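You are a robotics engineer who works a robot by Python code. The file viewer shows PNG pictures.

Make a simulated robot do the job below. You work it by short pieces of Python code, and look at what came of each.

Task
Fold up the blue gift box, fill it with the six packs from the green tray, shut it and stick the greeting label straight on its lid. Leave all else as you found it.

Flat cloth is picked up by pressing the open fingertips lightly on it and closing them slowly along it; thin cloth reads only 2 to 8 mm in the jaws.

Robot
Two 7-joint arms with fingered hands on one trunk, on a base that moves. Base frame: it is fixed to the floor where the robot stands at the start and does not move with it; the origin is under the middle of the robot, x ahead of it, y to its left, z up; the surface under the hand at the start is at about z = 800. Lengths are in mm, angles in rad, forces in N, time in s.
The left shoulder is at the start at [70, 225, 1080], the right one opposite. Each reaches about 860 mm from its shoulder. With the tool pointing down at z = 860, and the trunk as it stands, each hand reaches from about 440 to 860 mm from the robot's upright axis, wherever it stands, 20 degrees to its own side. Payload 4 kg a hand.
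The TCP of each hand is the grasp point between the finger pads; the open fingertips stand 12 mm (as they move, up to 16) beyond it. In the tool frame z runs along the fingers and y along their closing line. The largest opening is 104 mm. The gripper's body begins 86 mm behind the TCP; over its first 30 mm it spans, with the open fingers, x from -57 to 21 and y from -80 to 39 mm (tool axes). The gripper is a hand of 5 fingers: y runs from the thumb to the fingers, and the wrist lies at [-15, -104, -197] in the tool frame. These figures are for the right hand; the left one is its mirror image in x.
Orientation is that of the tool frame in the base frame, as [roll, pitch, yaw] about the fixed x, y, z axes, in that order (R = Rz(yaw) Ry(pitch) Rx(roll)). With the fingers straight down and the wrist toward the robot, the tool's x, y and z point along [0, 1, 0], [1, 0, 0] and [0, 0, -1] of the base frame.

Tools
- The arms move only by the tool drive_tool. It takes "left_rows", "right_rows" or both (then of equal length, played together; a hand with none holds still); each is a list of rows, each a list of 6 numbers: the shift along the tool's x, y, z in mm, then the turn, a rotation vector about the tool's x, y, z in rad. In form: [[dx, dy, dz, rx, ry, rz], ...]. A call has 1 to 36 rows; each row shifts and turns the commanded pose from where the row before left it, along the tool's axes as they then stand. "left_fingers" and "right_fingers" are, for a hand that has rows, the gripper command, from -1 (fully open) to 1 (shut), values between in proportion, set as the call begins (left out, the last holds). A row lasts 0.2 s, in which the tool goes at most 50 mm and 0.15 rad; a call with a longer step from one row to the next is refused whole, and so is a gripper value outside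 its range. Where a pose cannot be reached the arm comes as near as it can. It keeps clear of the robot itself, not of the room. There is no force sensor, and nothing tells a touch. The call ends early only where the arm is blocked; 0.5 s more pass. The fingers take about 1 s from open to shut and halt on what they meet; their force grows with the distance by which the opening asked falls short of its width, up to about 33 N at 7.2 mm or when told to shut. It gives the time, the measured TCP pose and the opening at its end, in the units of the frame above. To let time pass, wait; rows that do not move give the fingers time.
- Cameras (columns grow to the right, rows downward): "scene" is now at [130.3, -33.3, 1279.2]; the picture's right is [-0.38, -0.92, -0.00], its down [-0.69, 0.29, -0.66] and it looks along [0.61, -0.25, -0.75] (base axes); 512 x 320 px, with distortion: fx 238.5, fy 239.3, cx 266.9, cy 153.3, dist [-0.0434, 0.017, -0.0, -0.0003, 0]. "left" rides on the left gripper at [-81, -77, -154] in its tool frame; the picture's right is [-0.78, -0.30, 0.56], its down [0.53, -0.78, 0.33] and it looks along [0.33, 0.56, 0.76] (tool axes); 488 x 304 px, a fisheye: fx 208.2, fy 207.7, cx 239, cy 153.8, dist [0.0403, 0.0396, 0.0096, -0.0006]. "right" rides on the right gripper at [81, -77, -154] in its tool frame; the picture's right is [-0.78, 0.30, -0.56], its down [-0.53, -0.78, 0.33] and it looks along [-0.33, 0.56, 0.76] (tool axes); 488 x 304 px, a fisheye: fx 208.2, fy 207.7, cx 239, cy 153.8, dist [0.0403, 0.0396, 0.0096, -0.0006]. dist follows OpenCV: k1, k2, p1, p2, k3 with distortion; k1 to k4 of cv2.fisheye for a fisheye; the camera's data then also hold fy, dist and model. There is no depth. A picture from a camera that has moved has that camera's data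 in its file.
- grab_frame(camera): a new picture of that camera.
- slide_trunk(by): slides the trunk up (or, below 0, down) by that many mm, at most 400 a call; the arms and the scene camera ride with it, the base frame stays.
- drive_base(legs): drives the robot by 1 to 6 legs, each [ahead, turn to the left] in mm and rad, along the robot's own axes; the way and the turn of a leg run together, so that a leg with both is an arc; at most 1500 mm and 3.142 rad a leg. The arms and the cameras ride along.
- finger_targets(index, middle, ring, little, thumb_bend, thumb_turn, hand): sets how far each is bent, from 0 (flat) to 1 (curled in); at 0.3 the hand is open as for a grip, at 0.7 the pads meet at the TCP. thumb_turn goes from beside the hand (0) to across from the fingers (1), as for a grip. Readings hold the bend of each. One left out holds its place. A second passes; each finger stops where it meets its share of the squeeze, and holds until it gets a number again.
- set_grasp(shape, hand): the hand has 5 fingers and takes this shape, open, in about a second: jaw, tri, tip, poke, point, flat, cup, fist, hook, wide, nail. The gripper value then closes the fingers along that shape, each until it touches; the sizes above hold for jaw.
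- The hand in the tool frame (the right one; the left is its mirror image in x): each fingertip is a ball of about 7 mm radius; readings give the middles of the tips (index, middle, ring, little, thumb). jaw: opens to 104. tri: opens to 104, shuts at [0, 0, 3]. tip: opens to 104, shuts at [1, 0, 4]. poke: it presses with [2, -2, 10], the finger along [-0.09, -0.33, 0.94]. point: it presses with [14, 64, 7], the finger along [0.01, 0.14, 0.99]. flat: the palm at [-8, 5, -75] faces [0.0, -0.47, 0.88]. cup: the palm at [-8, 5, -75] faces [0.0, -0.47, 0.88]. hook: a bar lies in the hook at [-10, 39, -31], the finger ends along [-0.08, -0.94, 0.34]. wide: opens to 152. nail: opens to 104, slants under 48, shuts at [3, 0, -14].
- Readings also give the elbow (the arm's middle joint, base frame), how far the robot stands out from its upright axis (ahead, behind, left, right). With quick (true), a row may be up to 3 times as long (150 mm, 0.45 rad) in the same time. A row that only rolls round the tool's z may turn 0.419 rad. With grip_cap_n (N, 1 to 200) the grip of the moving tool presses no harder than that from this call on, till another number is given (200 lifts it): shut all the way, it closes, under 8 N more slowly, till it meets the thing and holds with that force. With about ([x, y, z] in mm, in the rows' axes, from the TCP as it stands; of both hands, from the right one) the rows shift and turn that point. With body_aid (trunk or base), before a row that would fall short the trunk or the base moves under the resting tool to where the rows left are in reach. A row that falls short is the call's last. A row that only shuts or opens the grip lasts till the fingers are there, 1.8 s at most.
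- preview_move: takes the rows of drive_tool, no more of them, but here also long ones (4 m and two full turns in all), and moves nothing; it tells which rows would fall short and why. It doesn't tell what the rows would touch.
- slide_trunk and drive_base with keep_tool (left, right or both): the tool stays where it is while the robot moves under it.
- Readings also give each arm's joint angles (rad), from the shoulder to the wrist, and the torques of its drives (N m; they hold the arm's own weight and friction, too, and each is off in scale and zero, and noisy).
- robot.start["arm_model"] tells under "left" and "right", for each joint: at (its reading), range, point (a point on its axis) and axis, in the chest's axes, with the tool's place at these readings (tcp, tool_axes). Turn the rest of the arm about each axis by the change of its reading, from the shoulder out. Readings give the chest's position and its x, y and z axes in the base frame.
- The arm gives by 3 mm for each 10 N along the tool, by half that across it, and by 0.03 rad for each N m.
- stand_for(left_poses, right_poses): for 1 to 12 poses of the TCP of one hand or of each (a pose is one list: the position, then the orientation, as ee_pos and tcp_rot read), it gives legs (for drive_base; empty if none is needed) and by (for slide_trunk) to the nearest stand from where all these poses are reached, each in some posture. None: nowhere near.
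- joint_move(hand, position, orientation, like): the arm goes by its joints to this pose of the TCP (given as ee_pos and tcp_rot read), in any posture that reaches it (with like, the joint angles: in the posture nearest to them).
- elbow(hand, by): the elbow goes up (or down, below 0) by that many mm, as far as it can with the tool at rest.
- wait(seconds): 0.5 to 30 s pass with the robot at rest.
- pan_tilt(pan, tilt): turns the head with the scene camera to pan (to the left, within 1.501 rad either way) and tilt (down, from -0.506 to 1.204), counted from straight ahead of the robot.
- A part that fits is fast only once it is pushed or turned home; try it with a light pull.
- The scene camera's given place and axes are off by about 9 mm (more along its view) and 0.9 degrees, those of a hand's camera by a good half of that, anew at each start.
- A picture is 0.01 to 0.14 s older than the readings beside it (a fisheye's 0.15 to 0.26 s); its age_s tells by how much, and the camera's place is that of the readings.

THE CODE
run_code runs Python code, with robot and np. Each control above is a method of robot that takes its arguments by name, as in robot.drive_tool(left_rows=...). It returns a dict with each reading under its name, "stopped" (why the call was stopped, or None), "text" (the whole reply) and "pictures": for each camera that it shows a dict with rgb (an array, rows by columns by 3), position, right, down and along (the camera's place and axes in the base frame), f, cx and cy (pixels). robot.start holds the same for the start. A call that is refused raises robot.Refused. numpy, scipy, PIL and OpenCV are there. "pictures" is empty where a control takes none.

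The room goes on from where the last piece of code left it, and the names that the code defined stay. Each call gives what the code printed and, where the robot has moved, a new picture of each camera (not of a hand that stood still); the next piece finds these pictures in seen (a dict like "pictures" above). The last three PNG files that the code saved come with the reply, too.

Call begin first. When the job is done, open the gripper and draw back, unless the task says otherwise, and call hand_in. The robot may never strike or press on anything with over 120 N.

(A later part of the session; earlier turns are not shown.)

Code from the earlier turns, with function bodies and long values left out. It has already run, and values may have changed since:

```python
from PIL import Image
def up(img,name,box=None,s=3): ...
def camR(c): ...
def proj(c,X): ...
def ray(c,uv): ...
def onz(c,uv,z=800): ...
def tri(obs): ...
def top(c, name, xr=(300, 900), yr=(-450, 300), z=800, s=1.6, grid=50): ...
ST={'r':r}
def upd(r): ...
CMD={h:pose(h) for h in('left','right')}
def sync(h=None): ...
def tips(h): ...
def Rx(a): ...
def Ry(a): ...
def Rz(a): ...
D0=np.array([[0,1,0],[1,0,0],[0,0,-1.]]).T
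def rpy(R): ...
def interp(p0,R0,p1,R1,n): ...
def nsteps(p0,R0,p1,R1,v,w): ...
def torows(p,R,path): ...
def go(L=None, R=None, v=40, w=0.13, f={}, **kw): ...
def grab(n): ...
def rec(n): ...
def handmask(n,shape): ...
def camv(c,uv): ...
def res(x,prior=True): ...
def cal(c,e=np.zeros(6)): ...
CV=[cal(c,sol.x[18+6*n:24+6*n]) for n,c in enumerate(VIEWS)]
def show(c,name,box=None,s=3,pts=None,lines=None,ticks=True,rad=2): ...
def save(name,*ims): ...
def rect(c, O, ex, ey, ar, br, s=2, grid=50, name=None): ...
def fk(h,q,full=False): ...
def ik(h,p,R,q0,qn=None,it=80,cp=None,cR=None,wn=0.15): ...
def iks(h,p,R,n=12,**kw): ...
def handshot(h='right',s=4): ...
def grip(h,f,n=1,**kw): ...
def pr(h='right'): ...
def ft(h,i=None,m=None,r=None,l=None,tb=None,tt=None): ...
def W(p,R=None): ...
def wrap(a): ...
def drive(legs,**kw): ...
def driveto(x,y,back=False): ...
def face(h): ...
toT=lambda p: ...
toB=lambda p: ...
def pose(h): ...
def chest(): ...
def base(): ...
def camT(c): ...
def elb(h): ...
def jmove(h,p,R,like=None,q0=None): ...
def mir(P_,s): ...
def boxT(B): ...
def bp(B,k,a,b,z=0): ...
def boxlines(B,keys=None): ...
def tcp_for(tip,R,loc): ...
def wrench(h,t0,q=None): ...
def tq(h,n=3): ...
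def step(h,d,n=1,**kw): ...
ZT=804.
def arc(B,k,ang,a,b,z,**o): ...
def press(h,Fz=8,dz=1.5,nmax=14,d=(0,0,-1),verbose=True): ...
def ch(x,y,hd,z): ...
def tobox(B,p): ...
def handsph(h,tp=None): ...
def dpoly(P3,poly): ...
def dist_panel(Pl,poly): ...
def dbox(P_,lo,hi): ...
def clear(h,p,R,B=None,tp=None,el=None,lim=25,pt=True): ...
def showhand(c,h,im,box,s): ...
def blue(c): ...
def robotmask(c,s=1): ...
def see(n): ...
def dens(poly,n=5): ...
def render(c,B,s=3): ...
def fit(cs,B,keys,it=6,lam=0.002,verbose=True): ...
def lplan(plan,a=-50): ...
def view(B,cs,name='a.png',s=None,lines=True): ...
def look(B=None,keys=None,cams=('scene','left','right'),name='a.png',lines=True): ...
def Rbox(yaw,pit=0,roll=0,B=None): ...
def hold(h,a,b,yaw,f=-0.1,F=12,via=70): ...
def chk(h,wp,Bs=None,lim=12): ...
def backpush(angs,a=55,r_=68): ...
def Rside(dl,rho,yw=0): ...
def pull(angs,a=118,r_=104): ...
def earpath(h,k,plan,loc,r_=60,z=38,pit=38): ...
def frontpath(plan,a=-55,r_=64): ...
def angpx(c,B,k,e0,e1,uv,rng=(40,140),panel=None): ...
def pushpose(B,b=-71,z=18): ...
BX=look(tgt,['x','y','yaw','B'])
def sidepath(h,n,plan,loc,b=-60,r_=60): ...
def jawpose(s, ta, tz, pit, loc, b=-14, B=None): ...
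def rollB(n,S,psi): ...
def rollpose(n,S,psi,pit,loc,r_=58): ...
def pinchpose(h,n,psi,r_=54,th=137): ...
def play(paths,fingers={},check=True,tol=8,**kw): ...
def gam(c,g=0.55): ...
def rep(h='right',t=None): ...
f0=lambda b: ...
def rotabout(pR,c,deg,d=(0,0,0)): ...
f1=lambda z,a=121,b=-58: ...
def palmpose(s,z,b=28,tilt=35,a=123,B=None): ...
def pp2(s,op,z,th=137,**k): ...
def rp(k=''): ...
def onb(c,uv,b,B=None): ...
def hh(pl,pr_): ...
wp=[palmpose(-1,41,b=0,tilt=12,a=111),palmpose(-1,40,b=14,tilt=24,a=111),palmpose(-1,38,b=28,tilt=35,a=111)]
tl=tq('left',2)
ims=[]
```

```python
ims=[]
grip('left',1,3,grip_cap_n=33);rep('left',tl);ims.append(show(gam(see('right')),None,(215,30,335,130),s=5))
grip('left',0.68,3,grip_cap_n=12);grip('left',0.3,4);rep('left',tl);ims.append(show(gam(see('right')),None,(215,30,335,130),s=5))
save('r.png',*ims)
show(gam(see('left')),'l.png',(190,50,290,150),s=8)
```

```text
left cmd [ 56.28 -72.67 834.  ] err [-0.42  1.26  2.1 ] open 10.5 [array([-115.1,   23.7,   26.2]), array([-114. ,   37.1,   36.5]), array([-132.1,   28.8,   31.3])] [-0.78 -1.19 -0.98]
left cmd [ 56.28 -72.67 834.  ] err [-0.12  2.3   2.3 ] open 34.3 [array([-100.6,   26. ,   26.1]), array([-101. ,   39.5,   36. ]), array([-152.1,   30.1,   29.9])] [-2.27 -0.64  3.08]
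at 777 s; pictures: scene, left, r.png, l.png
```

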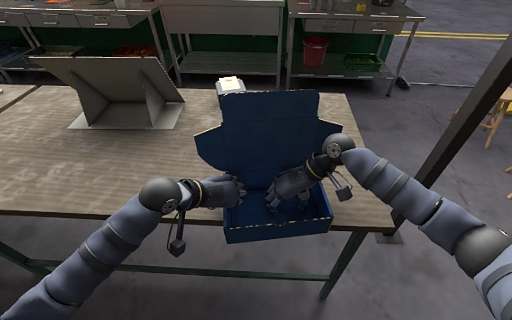

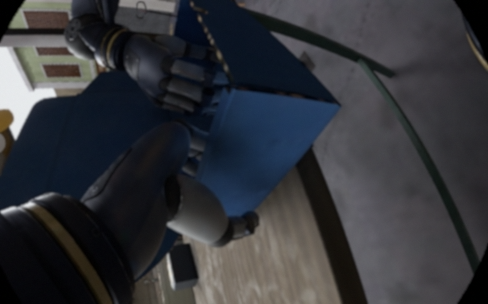

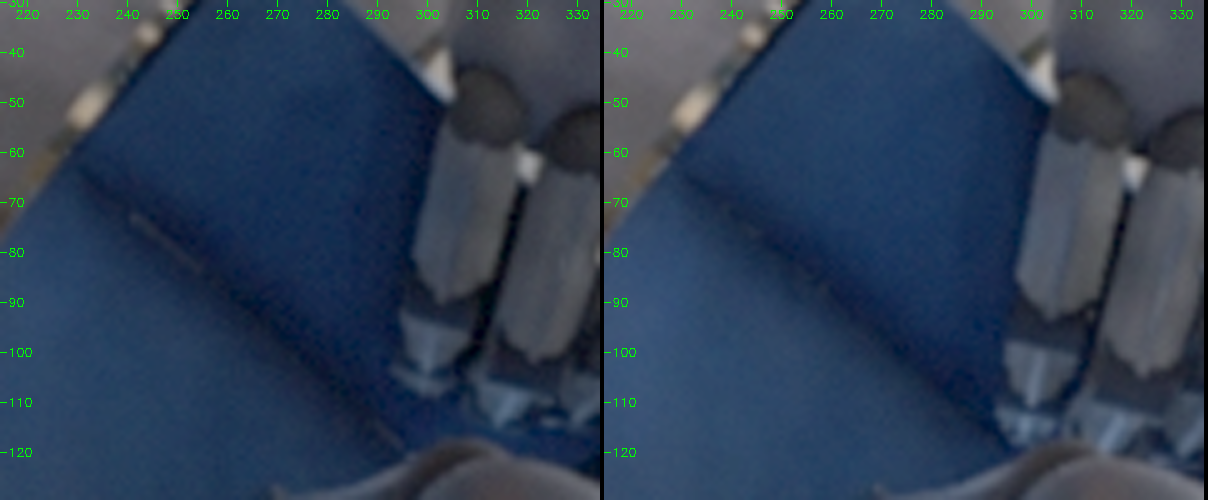

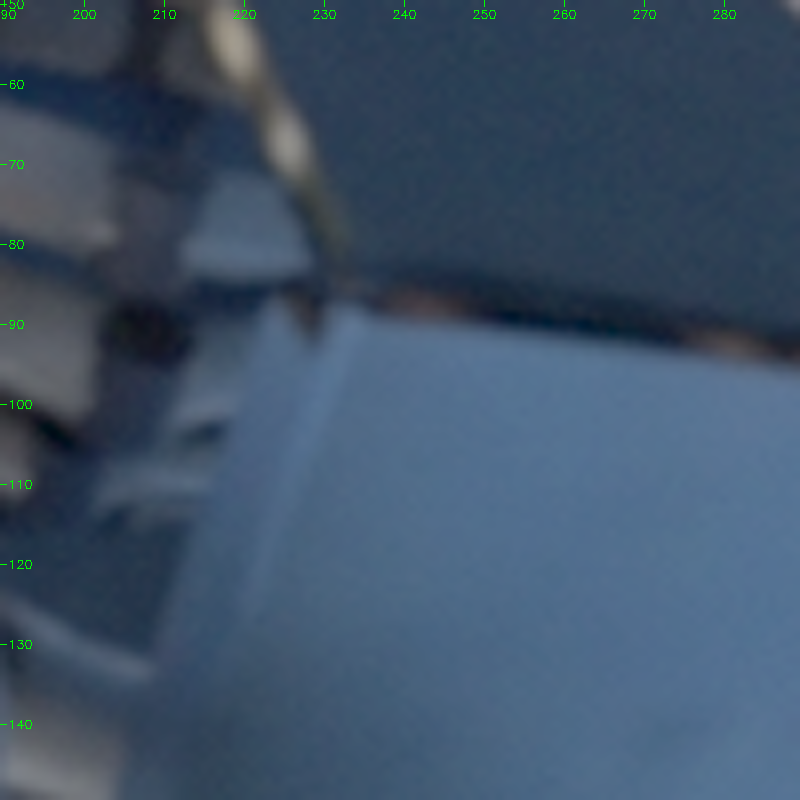

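```python
print(type(CV[0]), CV[0].keys())
ctr=np.array([520,-262,820.]);L_=[]
for i,c in enumerate(CV):
    cT=camT(c);uv=proj(cT,ctr[None])[0];d=np.linalg.norm(cT['position']-ctr)
    if 0<uv[0]<c['rgb'].shape[1] and 0<uv[1]<c['rgb'].shape[0]: L_.append((round(d),i,c['name'],uv.round(),cT['position'].round()))
for l in sorted(L_,key=lambda x:x[0]): print(l)
ims=[top(camT(CV[l[1]]),None,(370,700),(-420,80),835,1.8) for l in sorted(L_,key=lambda x:x[0])[:4]]
Image.fromarray(np.vstack([np.hstack(ims[:2]),np.hstack(ims[2:4])])).save('a.png')
```

```text
<class 'dict'> dict_keys(['position', 'right', 'down', 'along', 'f', 'cx', 'cy', 'fy', 'dist', 'model', 'age_s', 'rgb', 'name', 'raw'])
(350, 12, 'left', array([394., 185.]), array([ 595., -292., 1160.]))
(356, 11, 'left', array([318., 173.]), array([ 553., -239., 1174.]))
(402, 20, 'right', array([ 38., 189.]), array([ 522., -111., 1193.]))
(412, 8, 'left', array([309., 278.]), array([ 518., -131., 1210.]))
(422, 13, 'left', array([270., 164.]), array([ 719., -359., 1179.]))
(431, 2, 'left', array([298., 239.]), array([ 527., -129., 1230.]))
(452, 19, 'right', array([140., 147.]), array([ 561.,  -89., 1236.]))
(471, 18, 'right', array([119., 135.]), array([ 540.,  -70., 1250.]))
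(543, 22, 'right', array([ 49., 146.]), array([ 497.,  -44., 1317.]))
(592, 17, 'right', array([ 77., 101.]), array([ 542.,   57., 1318.]))
(640, 4, 'scene', array([313., 167.]), array([ 925.,  -76., 1279.]))
(643, 1, 'right', array([15., 19.]), array([ 613.,  241., 1209.]))
(645, 0, 'scene', array([151., 158.]), array([ 906.,   -8., 1270.]))
(661, 5, 'scene', array([148., 274.]), array([ 885.,  -11., 1310.]))
(676, 3, 'scene', array([ 15., 268.]), array([ 914.,   39., 1279.]))
(725, 15, 'scene', array([255., 149.]), array([ 918.,  -49., 1387.]))
(734, 14, 'scene', array([182., 192.]), array([ 903.,  -16., 1395.]))
(750, 16, 'scene', array([173., 283.]), array([ 887.,  -16., 1426.]))
(762, 6, 'scene', array([ 48., 283.]), array([ 919.,   41., 1395.]))
(774, 7, 'right', array([35., 31.]), array([ 669.,  310., 1319.]))
at 777 s; pictures: a.png
```

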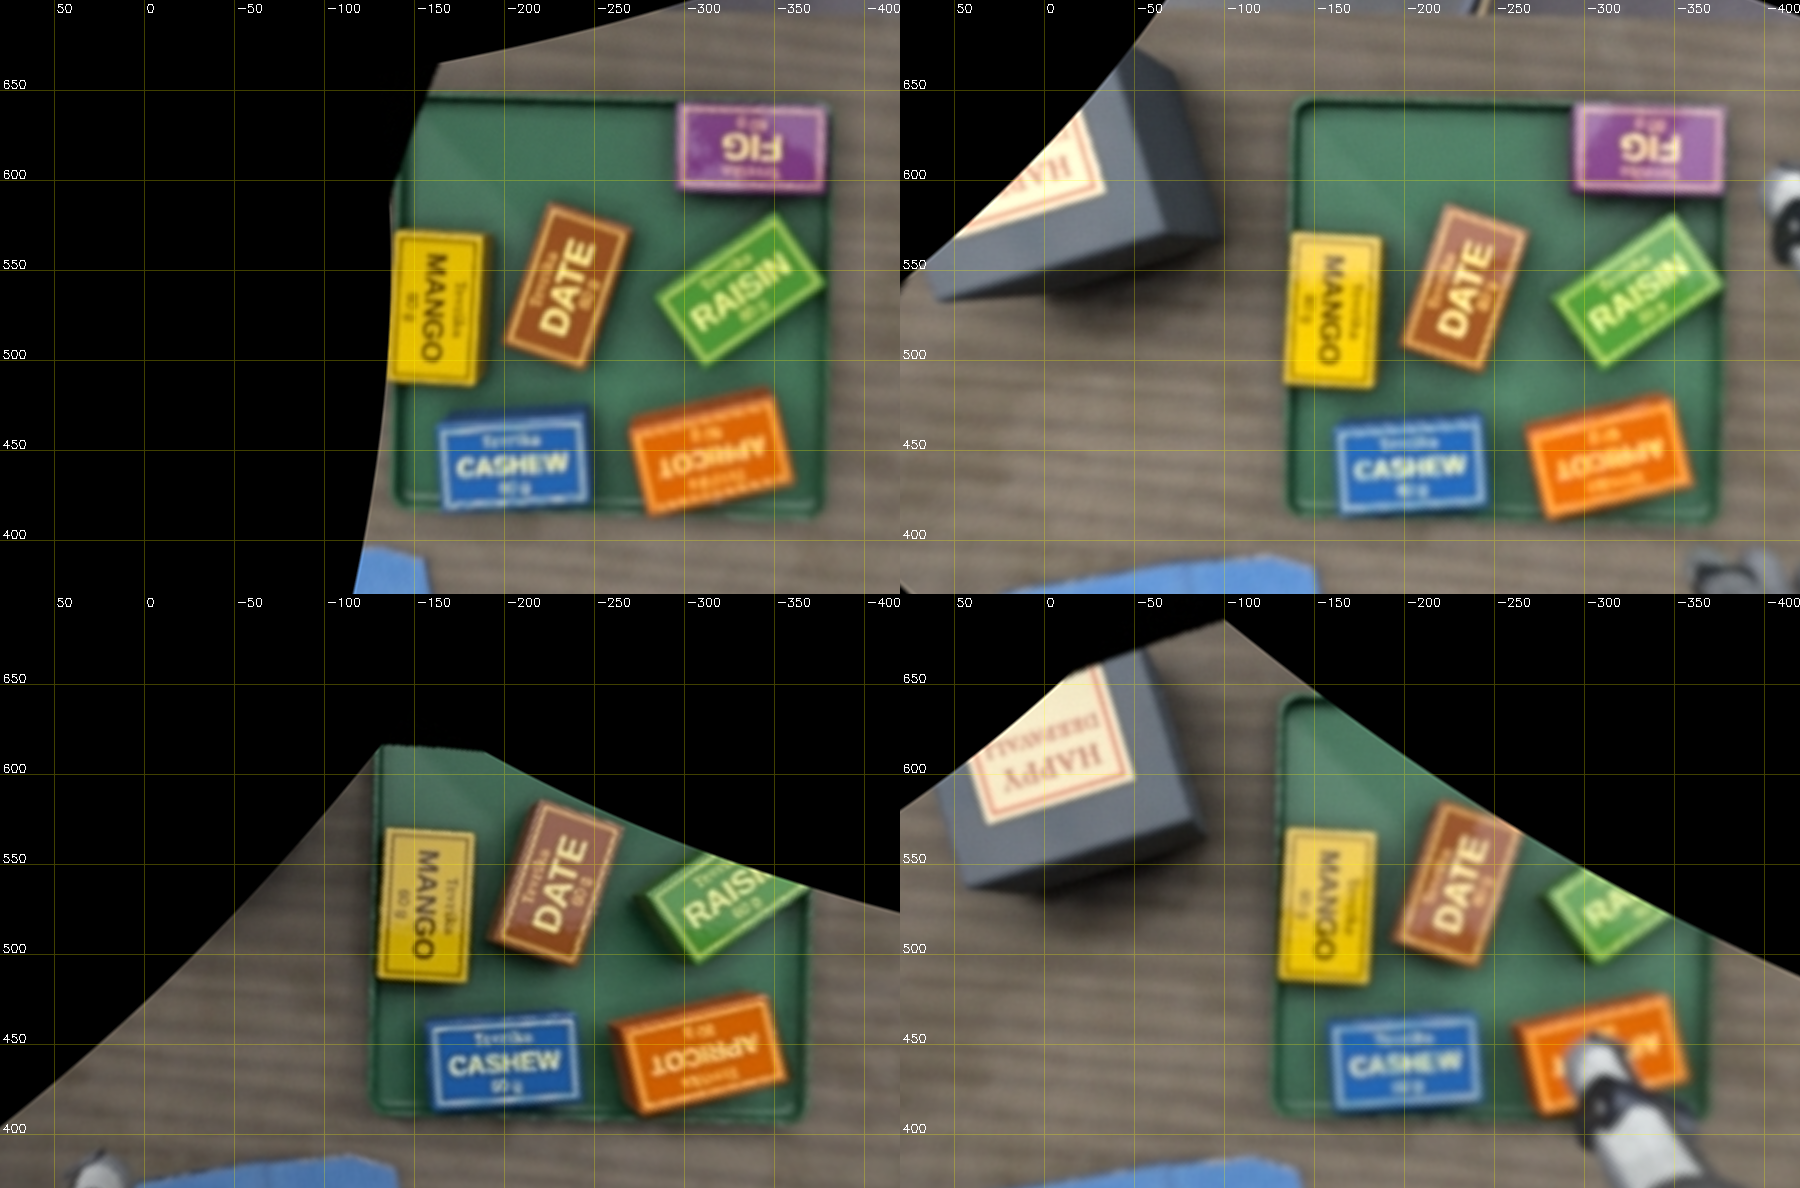

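```python
BX.update(rollB('m',90,180));BX['B']=87
go(R=[(CMD['right'][0]+[0,0,25],None),(CMD['right'][0]+[0,0,125],None),(CMD['right'][0]+[-30,-150,160],None)],v=25);sync('right')
grip('left',1,5,grip_cap_n=15)
p,R=CMD['left'];go(L=[(p+[35,0,-1],Rz(-4)@R),(p+[70,0,-1],Rz(-8)@R)],v=10,tol=7)
BX.update({'x':47.5+70-17,'yaw':271})
B=look(BX,['x','y','yaw','B']);BX.update(B);rep('left',tl)
```

```text
right at [  14.02 -390.66  967.6 ] err [ 1.3   2.43 -0.4 ] rot err 0.005 open 56.3
left at [124.15 -72.84 835.2 ] err [-2.13 -0.17  2.2 ] rot err 0.003 open 3.5
fit {'x': 109.3, 'y': -197.4, 'yaw': 277.1, 'B': 85.5} sens [ 8.3  8.5 17.4 16.6]
left cmd [126.28 -72.67 833.  ] err [-2.13 -0.17  2.2 ] open 3.5 [array([-112.9,   27.5,   25.3]), array([-111.6,   39.9,   35.3]), array([-131.7,   33.1,   28.3])] [-0.11 -2.44  1.54]
at 785 s; pictures: scene, right, left, a.png
```

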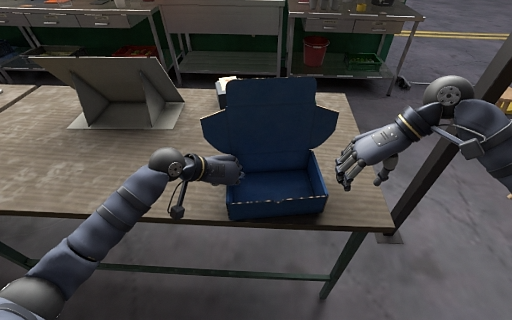

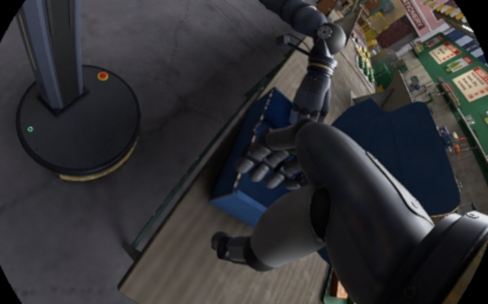

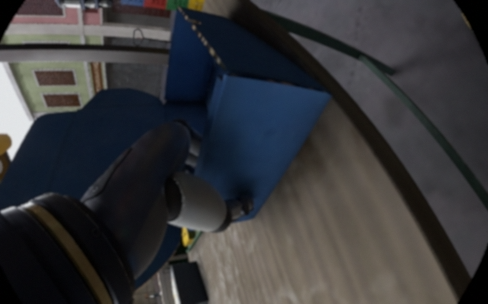

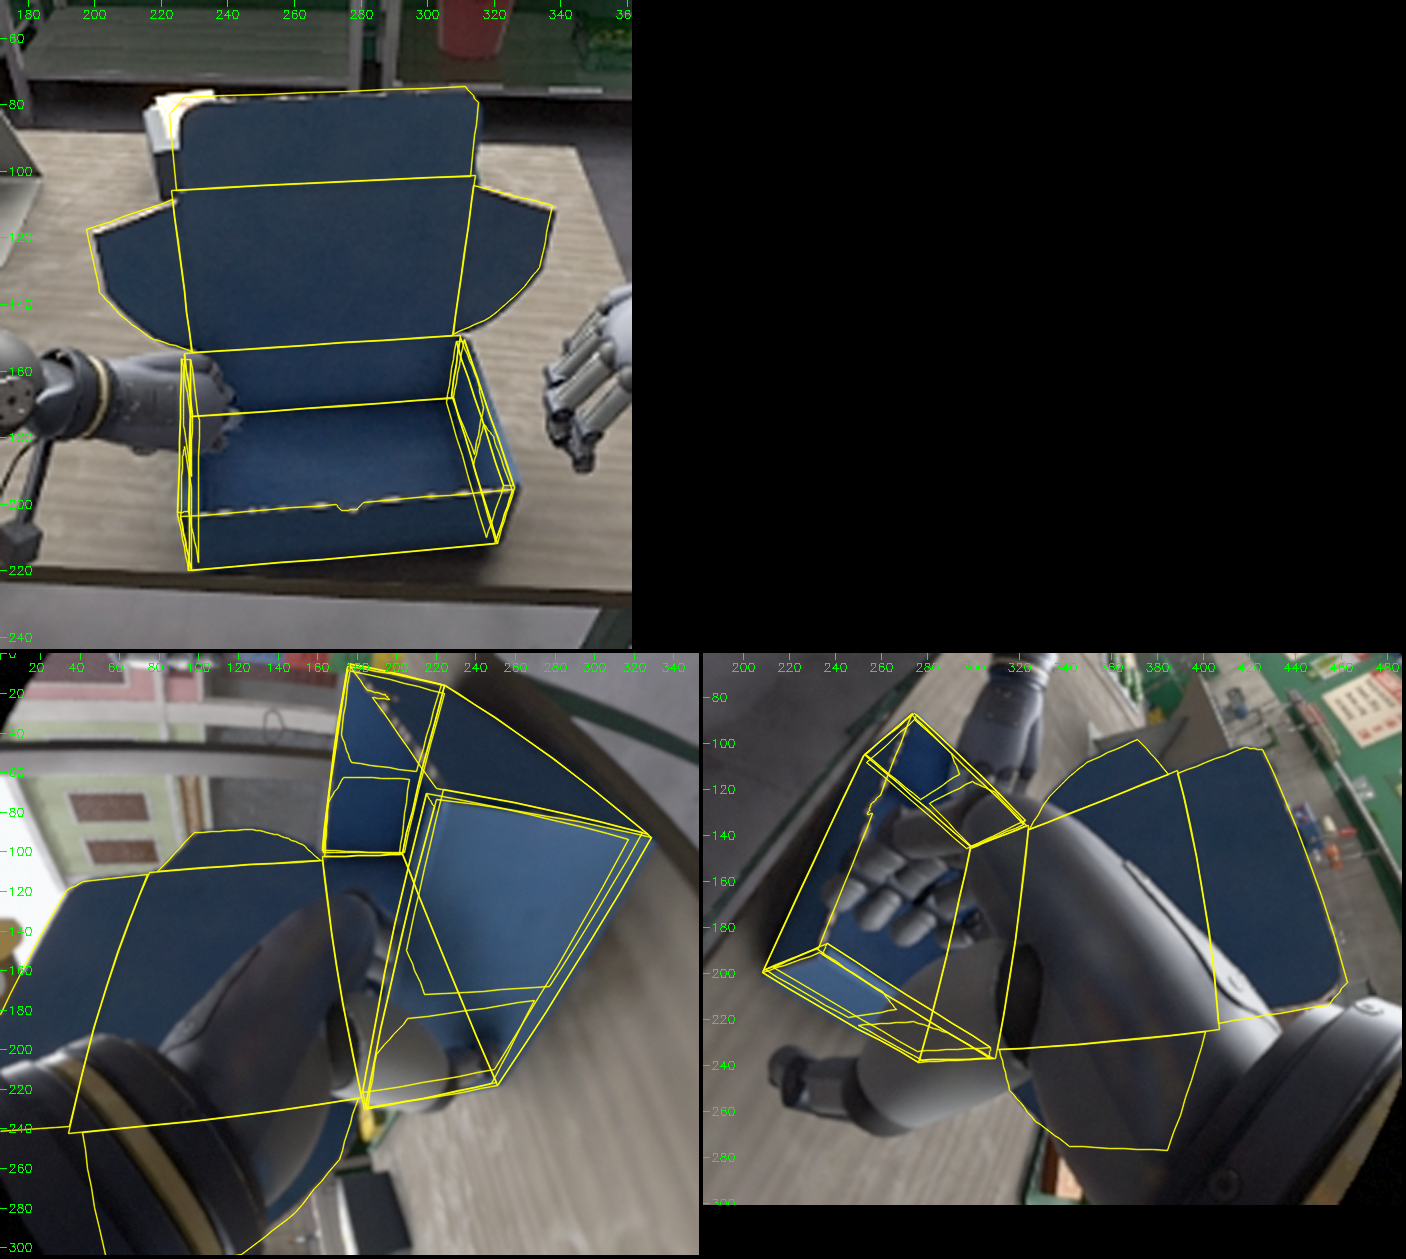

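```python
grip('left',0.45,4)
go(L=[palmpose(-1,26,a=123.5)],v=10);tl=tq('left',2)
ims=[show(gam(see('left')),None,(180,50,240,120),s=7)]
for k in range(11):
    ok=step('left',(0,0,-2),tol=14);F=wrench('left',tl);e=pose('left')[0]-CMD['left'][0]
    print(k,round(CMD['left'][0][2]-ZT,1),e.round(1),tobox(BX,tips('left')[0]).round(1),F.round(1))
    if e[2]>10 or F[2]<-15 or not ok: break
ims.append(show(gam(see('left')),None,(180,50,240,120),s=7))
go(L=[palmpose(-1,26,a=123.5)],v=10);ims.append(show(gam(see('left')),None,(180,50,240,120),s=7));save('l.png',*ims)
go(L=[palmpose(-1,125,a=120)],f={'left':0},v=20)
B=look(BX,['x','y','yaw','B'],lines=False);BX.update(B)
```

```text
left at [121.13 -71.9  831.6 ] err [-0.69 -0.52  1.6 ] rot err 0.005 open 26.5
0 24.0 [-0.9 -0.9  0.3] [-101.3   25.2   17.6] [ 2.7 -1.9 -2.2]
1 22.0 [ 0.7 -0.7  1.6] [-101.3   26.9   17. ] [ 1.5 -1.5 -1.6]
2 20.0 [0.6 0.1 1.7] [-102.1   26.8   15.1] [ 2.9 -1.9 -3. ]
3 18.0 [1.7 0.5 1.7] [-102.3   27.9   13.1] [ 2.2 -1.4 -2.1]
4 16.0 [0.8 0.1 2.9] [-102.1   27.    12.3] [ 1.9 -1.6 -1.5]
5 14.0 [0.6 1.4 3.1] [-103.4   26.9   10.5] [ 3.1 -1.3 -4.7]
6 12.0 [-1.1 -0.1  3.7] [-102.1   25.     9.1] [ 4.2 -2.7 -7.1]
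7 10.0 [-1.  -0.1  5.3] [-102.1   25.1    8.8] [ 1.9  0.4 -7.4]
8 8.0 [-0.6 -0.2  7.1] [-102.    25.6    8.6] [ 4.2 -0.4 -9.6]
9 6.0 [ 0.2 -1.2  8.5] [-100.9   26.2    7.9] [  2.6  -0.3 -10.6]
10 4.0 [ 0.1 -1.4 10.2] [-100.6   26.1    7.7] [  4.   -1.1 -14.2]
left at [122.15 -71.16 831.4 ] err [0.33 0.22 1.4 ] rot err 0.005 open 26.9
left at [123.56 -74.28 931.4 ] err [1.3  0.58 2.4 ] rot err 0.005 open 50.2
fit {'x': 109.2, 'y': -200.1, 'yaw': 276.9, 'B': 86.1} sens [ 7.5  8.6 16.7 13.4]
at 797 s; pictures: scene, left, l.png, a.png
```

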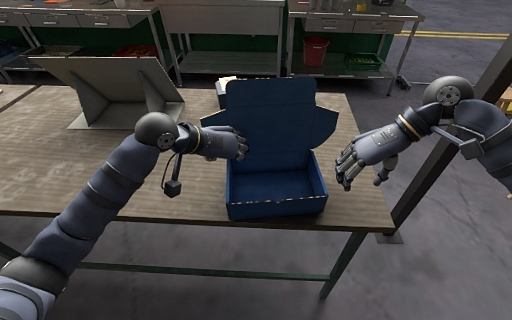

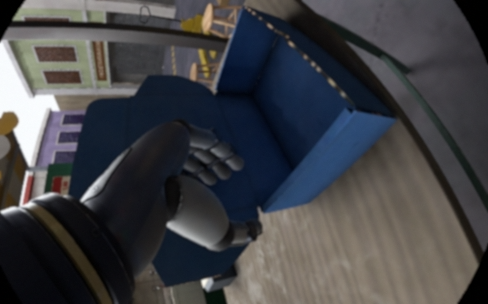

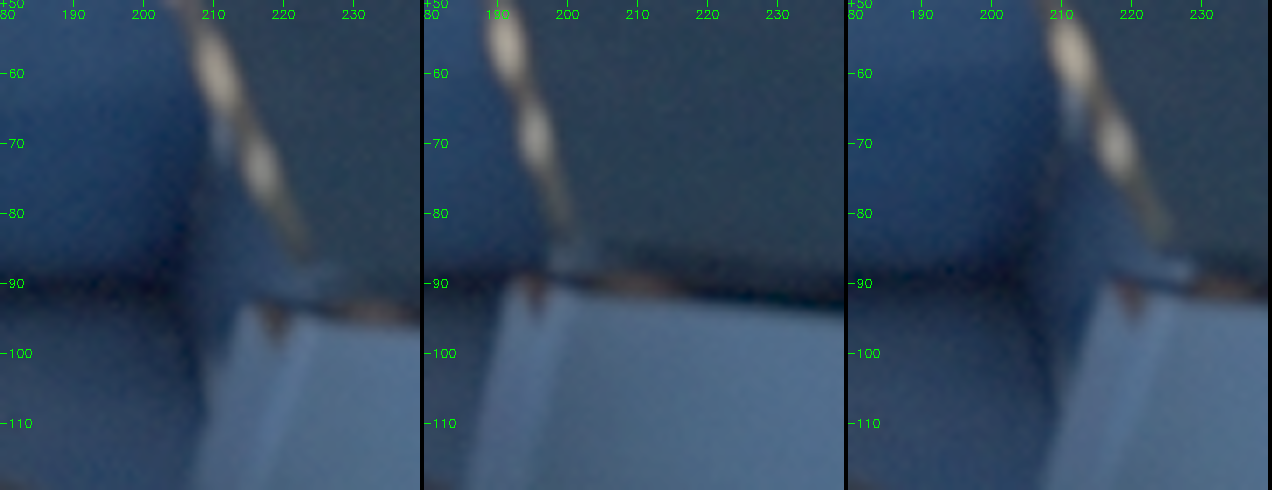

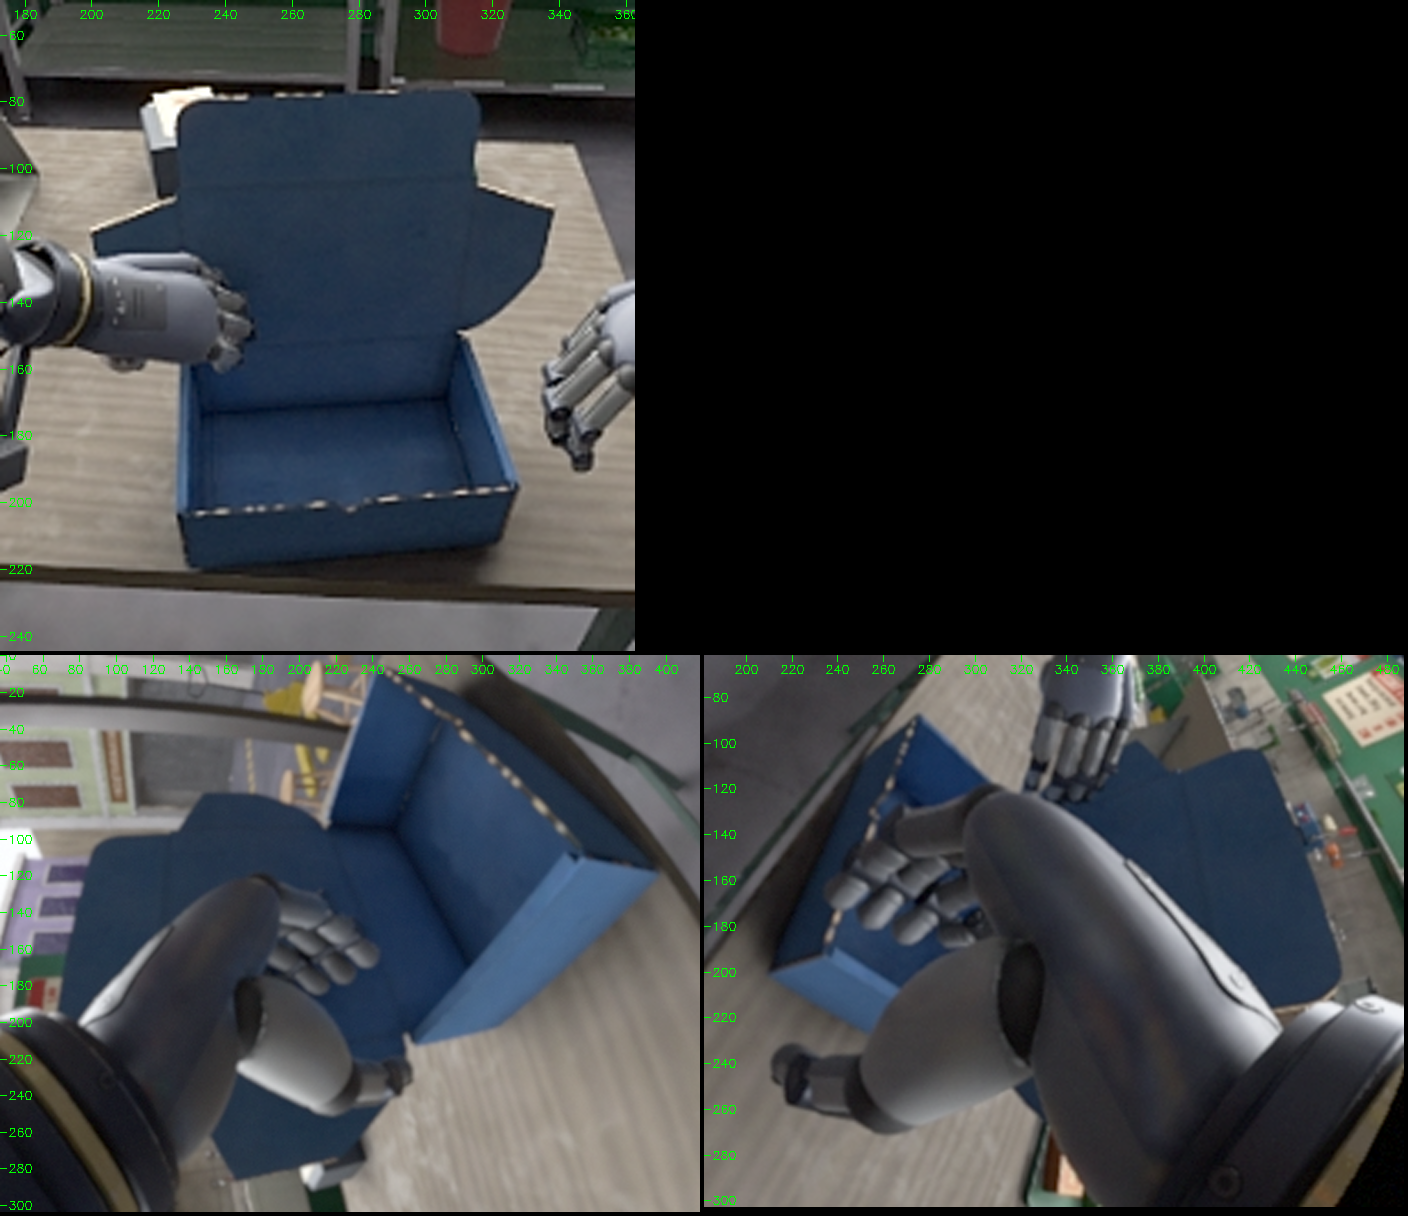

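```python
go(L=[(np.array([60,20,960.]),Rbox(-80,10)),(np.array([-20,150,980.]),Rbox(-60,10))],v=35)
go(R=[(np.array([-30,-380,975.]),Rbox(45,0))],v=35)
drive([(90,0)]);print(base(),chest()[0])
B=look(BX,['x','y','yaw','B'],lines=True);BX.update(B)
def frontgrip(B,z=48,a=25): return (bp(B,'base',a,-81,z),Rbox(0,B=B))
Bs=[{**BX,'x':x,'y':y,'yaw':270+yw} for x,y,yw in[(130,-205,12),(160,-215,28),(175,-225,45),(190,-232,62),(205,-240,80),(225,-248,95),(250,-255,108)]]
wp=[frontgrip(BX,120),frontgrip(BX)]+[frontgrip(b) for b in Bs];chk('right',wp,[BX]*2+Bs)
```

```text
left at [-17.77 151.47 982.7 ] err [2.23 1.47 2.7 ] rot err 0.007 open 50.3
right at [ -30.66 -378.96  974.5 ] err [-0.66  1.04 -0.5 ] rot err 0.005 open 56.3
(array([-373.95, -193.08,    0.  ]), 0.16271803764070114) []
(array([-373.95, -193.08,    0.  ]), 0.16271803764070114) [-371.99 -189.32 1172.4 ]
fit {'x': 114.0, 'y': -199.4, 'yaw': 277.4, 'B': 88.8} sens [ 6.6  7.  13.4 13.7]
0 [ 0.98  0.49 -1.21  2.35  0.54 -1.87  1.32] 0 []
1 [ 0.91  0.55 -1.39  2.27  0.37 -1.68  1.38] 0 []
2 [ 0.96  0.63 -1.4   2.24  0.44 -1.54  1.3 ] 0 []
3 [ 1.03  0.78 -1.37  2.12  0.65 -1.17  0.9 ] 0 []
4 [ 1.08  0.85 -1.35  1.94  1.   -0.92  0.36] 0 []
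5 [ 1.08  0.79 -1.27  1.68  1.4  -0.93 -0.3 ] 0 []
6 [ 1.1   0.64 -1.17  1.33  1.67 -1.14 -0.88] 0 []
7 [ 1.19  0.43 -1.14  0.89  1.76 -1.37 -1.34] 0 []
8 [ 1.32  0.16 -1.14  0.33  1.75 -1.57 -1.77] 21 []
at 802 s; pictures: scene, right, left, a.png
```

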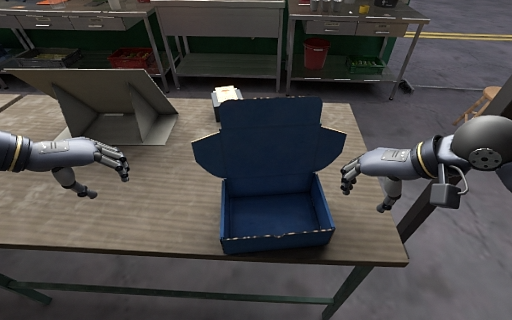

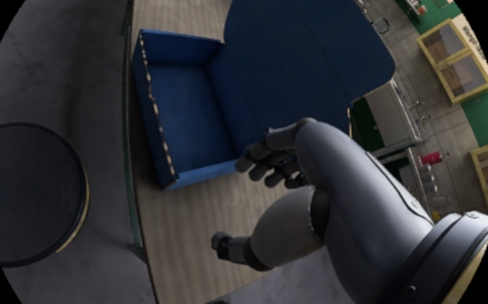

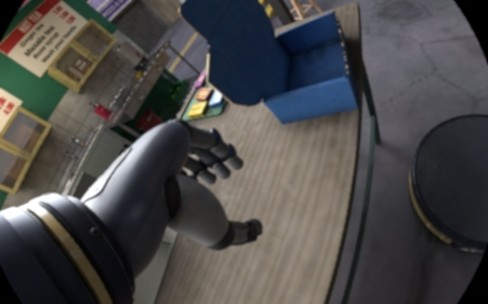

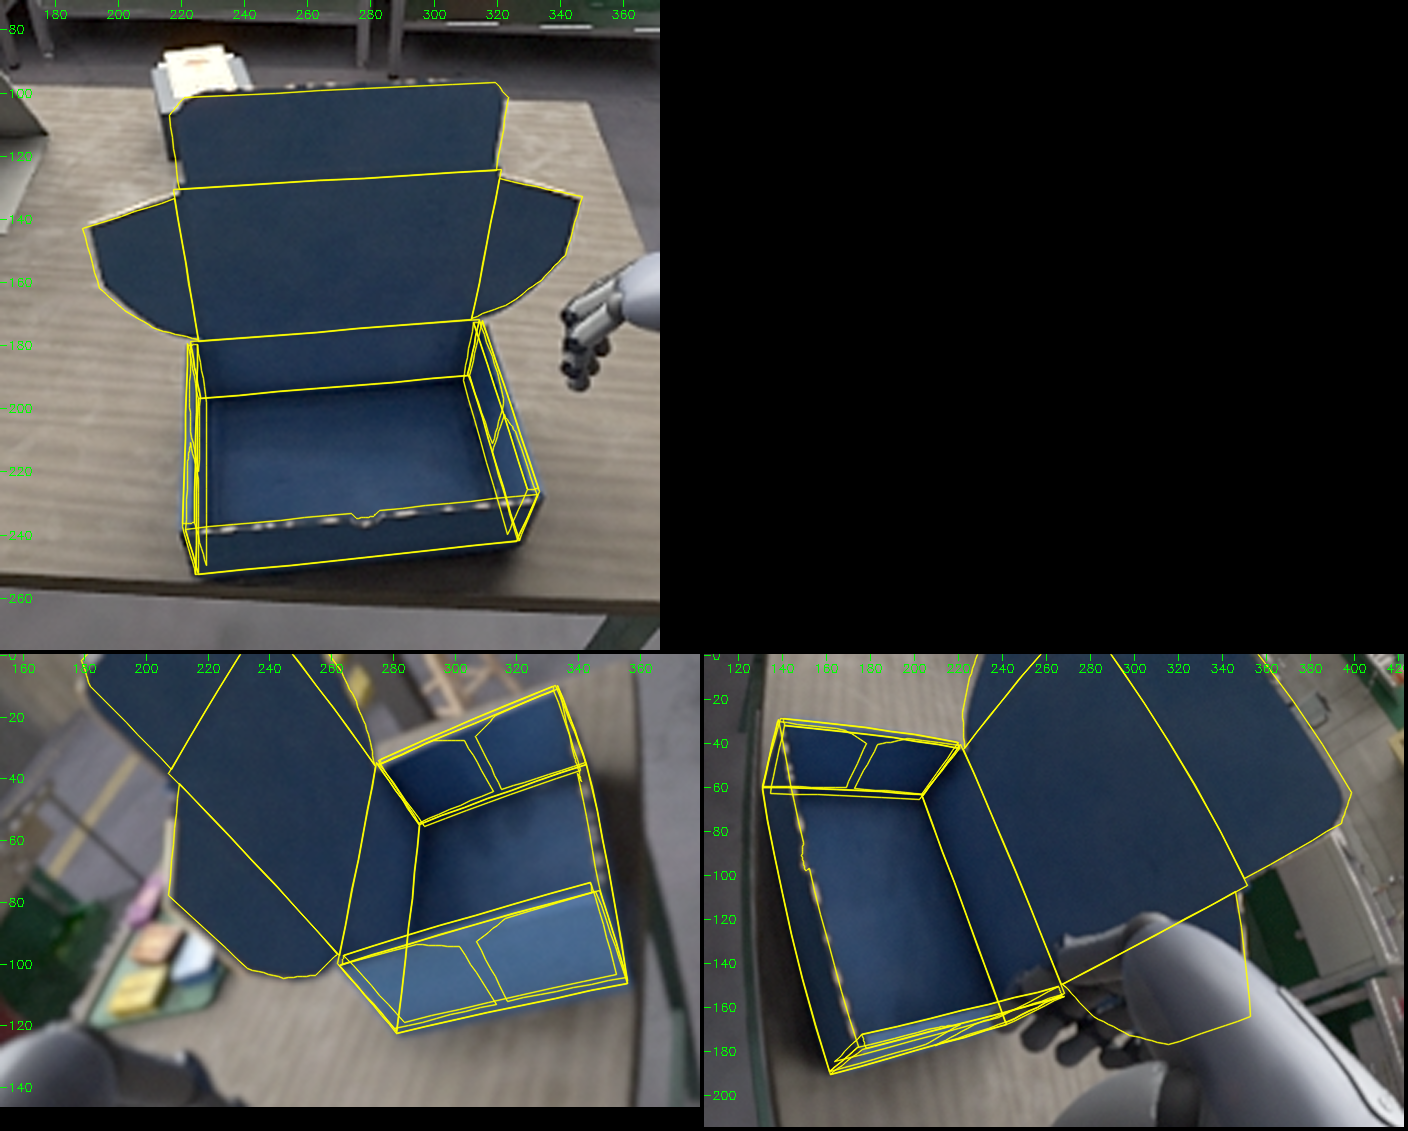

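```python
BX.update({'x':111.5,'B':87})
go(R=[frontgrip(BX,125,a=70),frontgrip(BX,110,a=0)],f={'right':0.1},v=30)
go(R=[frontgrip(BX,46,a=0)],v=20);grip('right',1,6,grip_cap_n=16);rep('right')
Bs=[{**BX,'x':x,'y':y,'yaw':270+yw} for x,y,yw in[(135,-205,14),(160,-215,28),(175,-225,45),(188,-232,62),(200,-240,80),(212,-248,95)]]
ok=go(R=[frontgrip(b,46.5,a=0) for b in Bs],v=10,w=0.05,tol=8);rep('right')
BX.update(Bs[-1]);BX['yaw']-=4
B=look(BX,['x','y','yaw','B']);BX.update(B)
```

```text
right at [  27.77 -211.44  913.6 ] err [-3.41 -1.6  -0.4 ] rot err 0.006 open 47.8
right at [  29.29 -211.27  847.2 ] err [-1.89 -1.44 -2.8 ] rot err 0.005 open 47.8
right cmd [  31.17 -209.83  850.  ] err [-1.73 -1.6  -2.7 ] open 0.1 [array([ -5.3, -78.5,  39.8]), array([ 13.2, -79.2,  39.5]), array([  0.6, -91.8,  40.9])] 
right at [ 217.16 -328.92  851.8 ] err [-1.9  -0.23  1.3 ] rot err 0.006 open 0.1
right cmd [ 219.06 -328.69  850.5 ] err [-1.9  -0.23  1.3 ] open 0.1 [array([137.1,  82.1,  43.8]), array([140.3,  98.5,  43.5]), array([151.5,  88.2,  46. ])] 
fit {'x': 230.1, 'y': -247.0, 'yaw': 350.5, 'B': 86.9} sens [ 7.7  8.  14.7 14.7]
at 816 s; pictures: scene, right, a.png
```

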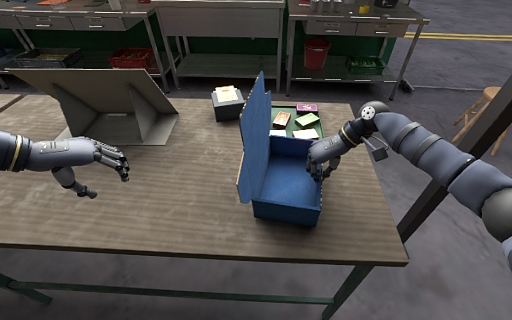

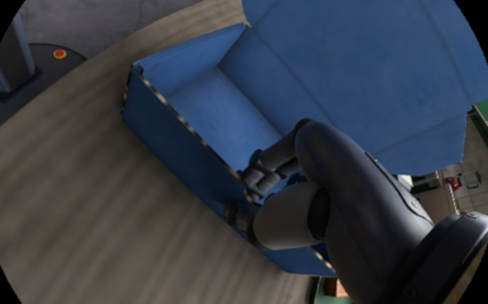

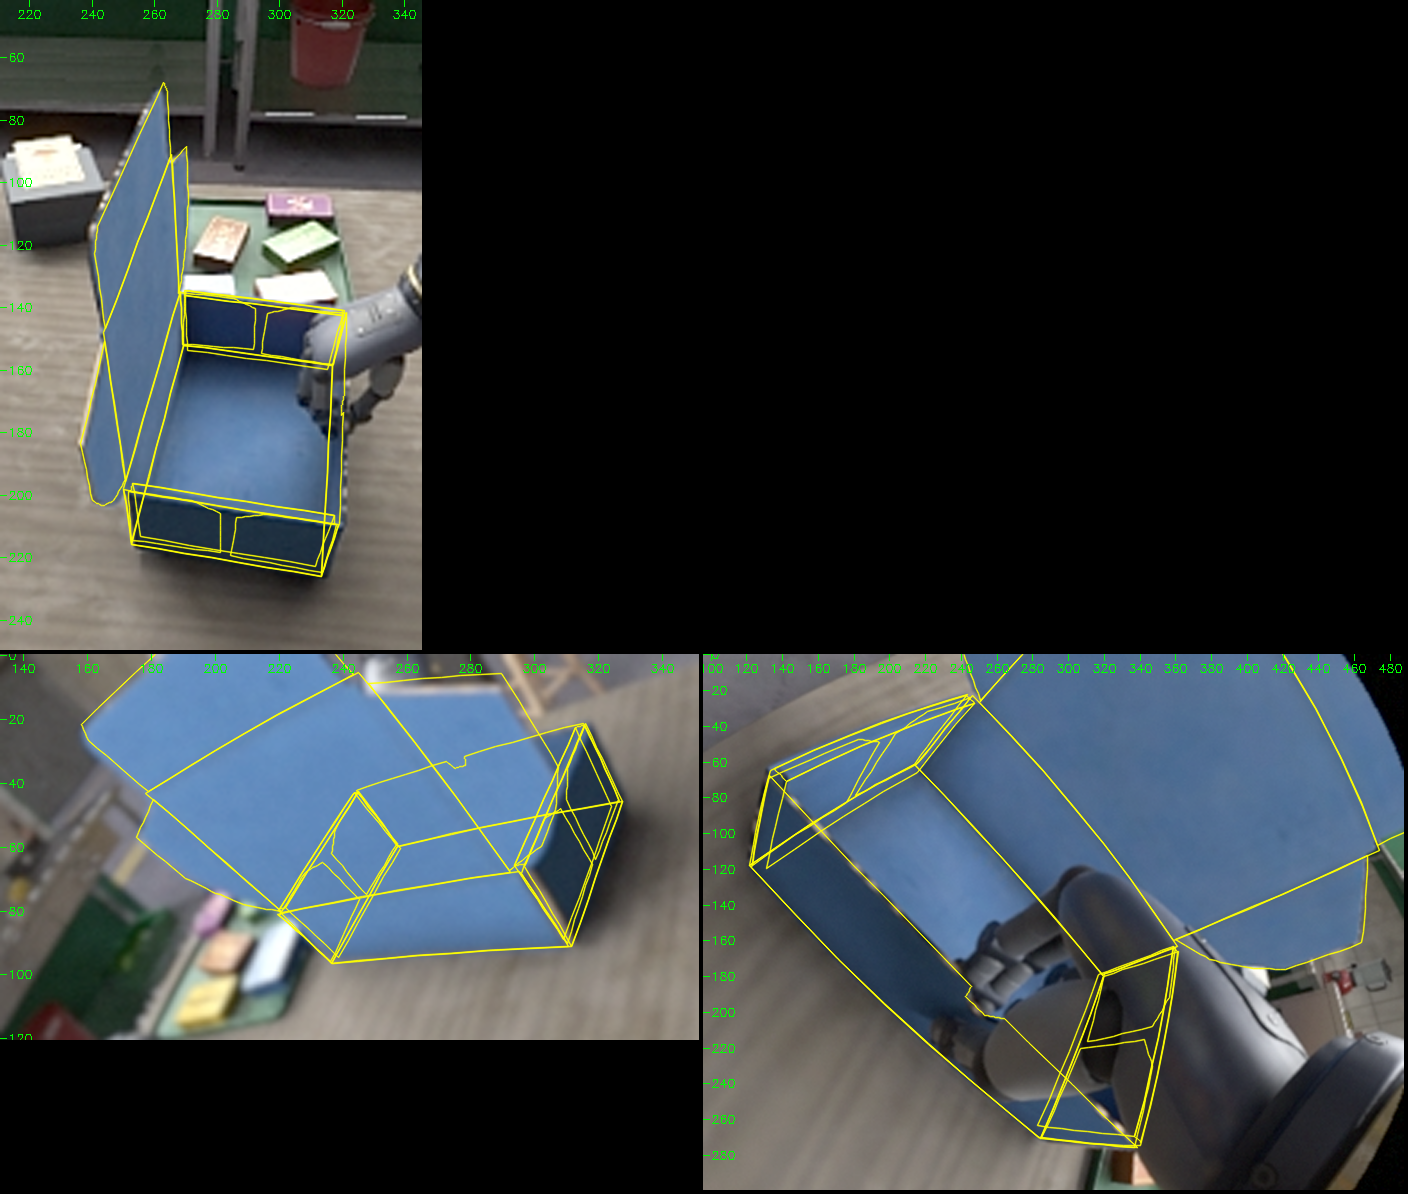

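```python
def fg(x,y,yw,z=850.5): return (np.array([x,y,z]),Rz(yw)@D0)
wp=[fg(222,-329,108),fg(230,-328,122),fg(238,-326,135),fg(243,-324,147)]
Bs=[{**BX,'x':w[0][0]+81*np.cos(np.radians(y)),'y':w[0][1]+81*np.sin(np.radians(y)),'yaw':270+y} for w,y in zip(wp,(94,108,121,133))]
chk('right',wp,Bs,lim=25)
ok=go(R=wp,v=10,w=0.05,tol=8,f={'right':1},grip_cap_n=22)
if ok: BX.update(Bs[-1])
B=look(BX,['x','y','yaw','B']);BX.update(B)
```

```text
0 [ 1.19  0.46 -1.2   0.97  1.82 -1.46 -1.48] 0 ['F-thumb -3']
1 [ 1.26  0.32 -1.25  0.71  1.84 -1.62 -1.78] 0 ['F-thumb -3']
2 [ 1.34  0.11 -1.31  0.31  1.82 -1.78 -2.14] 0 ['F-thumb -3']
3 [ 1.35  0.09 -1.35  0.33  1.79 -1.85 -2.29] 19 ['F-thumb -3']
NOT MOVED: ['right hand would fall short: row 18 (row 18: joint 4 at its end (1 is at the shoulder); short by 3.0 mm and 0.035 rad; the last pose is in reach with the trunk moved by -100.0 mm; with body_aid the robot looks for a place from which the rows are in reach)']
right at [ 217.16 -328.92  851.8 ] err [-25.84  -4.92   1.3 ] rot err 0.910 open 0.1
fit {'x': 230.0, 'y': -246.9, 'yaw': 350.7, 'B': 86.8} sens [ 7.9  8.6 16.3 15.7]
at 816 s; pictures: scene, a.png
```

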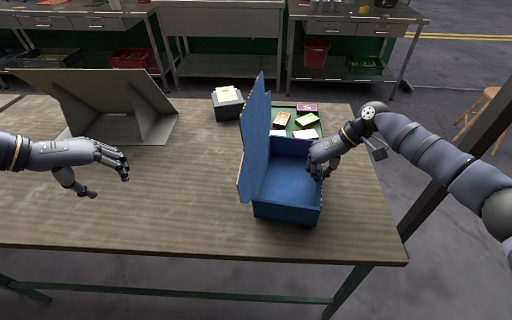

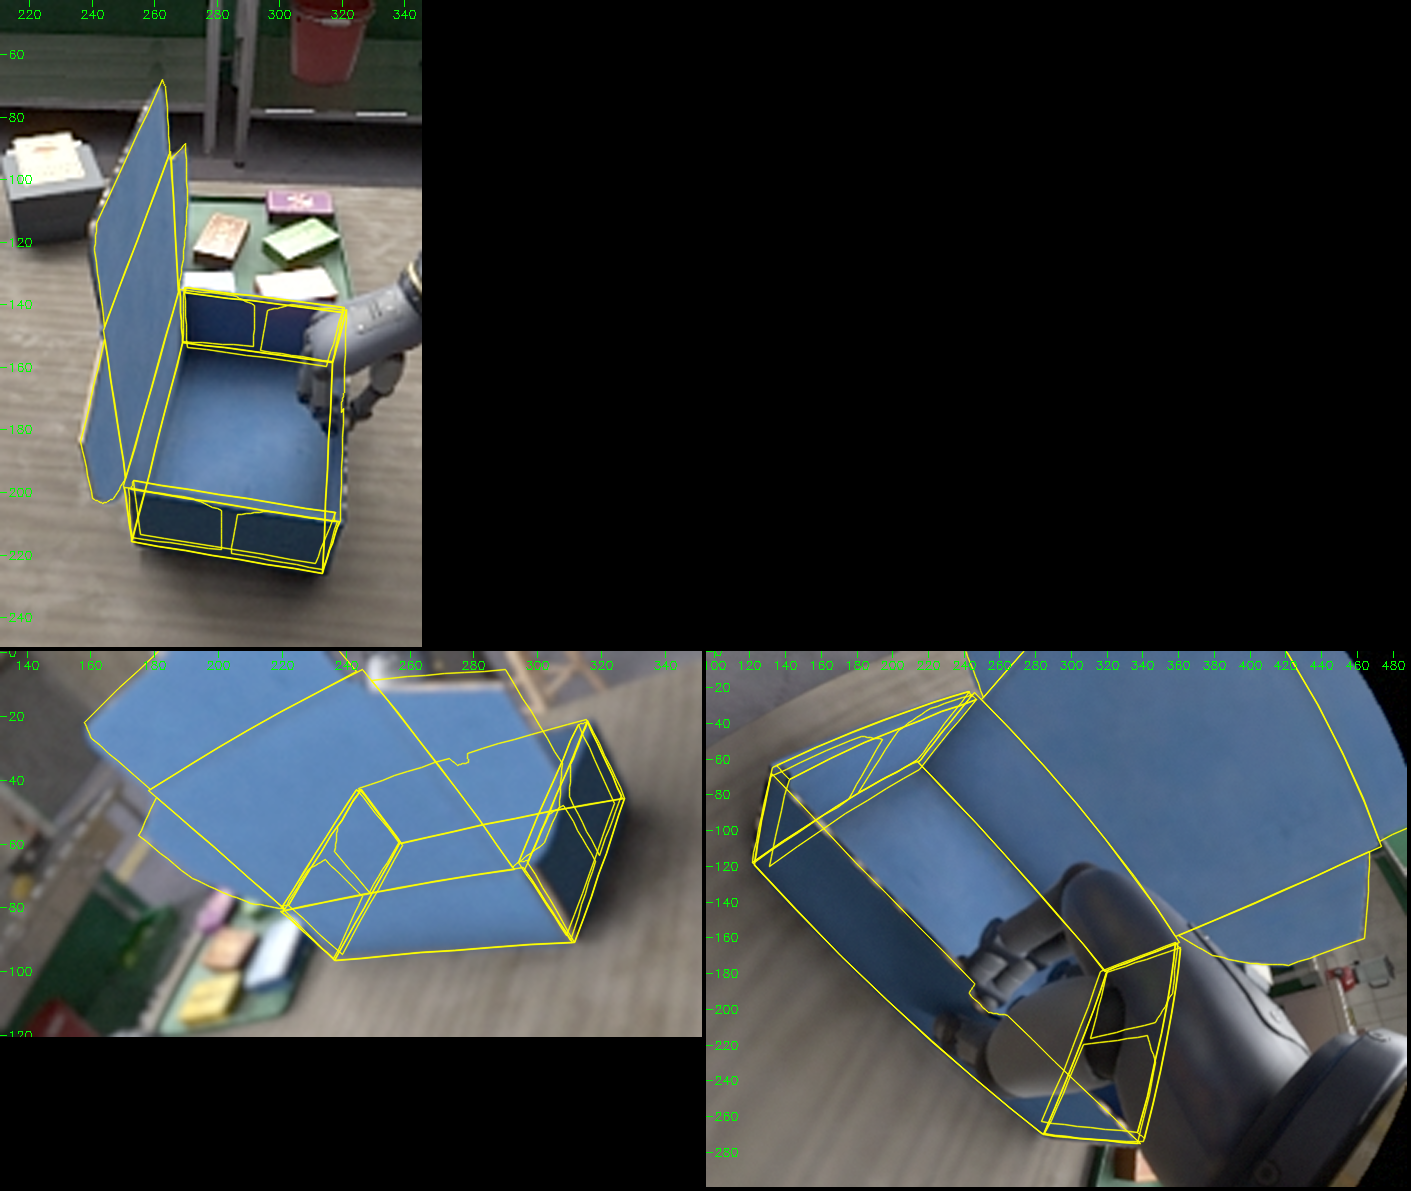

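```python
wp=[fg(216,-329,108),fg(213,-329,122),fg(210,-329,134),fg(208,-329,144)]
ok=go(R=wp,v=10,w=0.05,tol=8,f={'right':1},grip_cap_n=22)
if ok:
    BX.update({'x':208+81*np.cos(np.radians(130)),'y':-329+81*np.sin(np.radians(130)),'yaw':400})
    B=look(BX,['x','y','yaw','B']);BX.update(B)
```

```text
right at [ 207.74 -328.33  852.2 ] err [-0.26  0.67  1.7 ] rot err 0.004 open 0.1
fit {'x': 155.8, 'y': -265.4, 'yaw': 398.7, 'B': 85.4} sens [ 7.5  9.2 15.5 13.7]
at 821 s; pictures: scene, right, a.png
```

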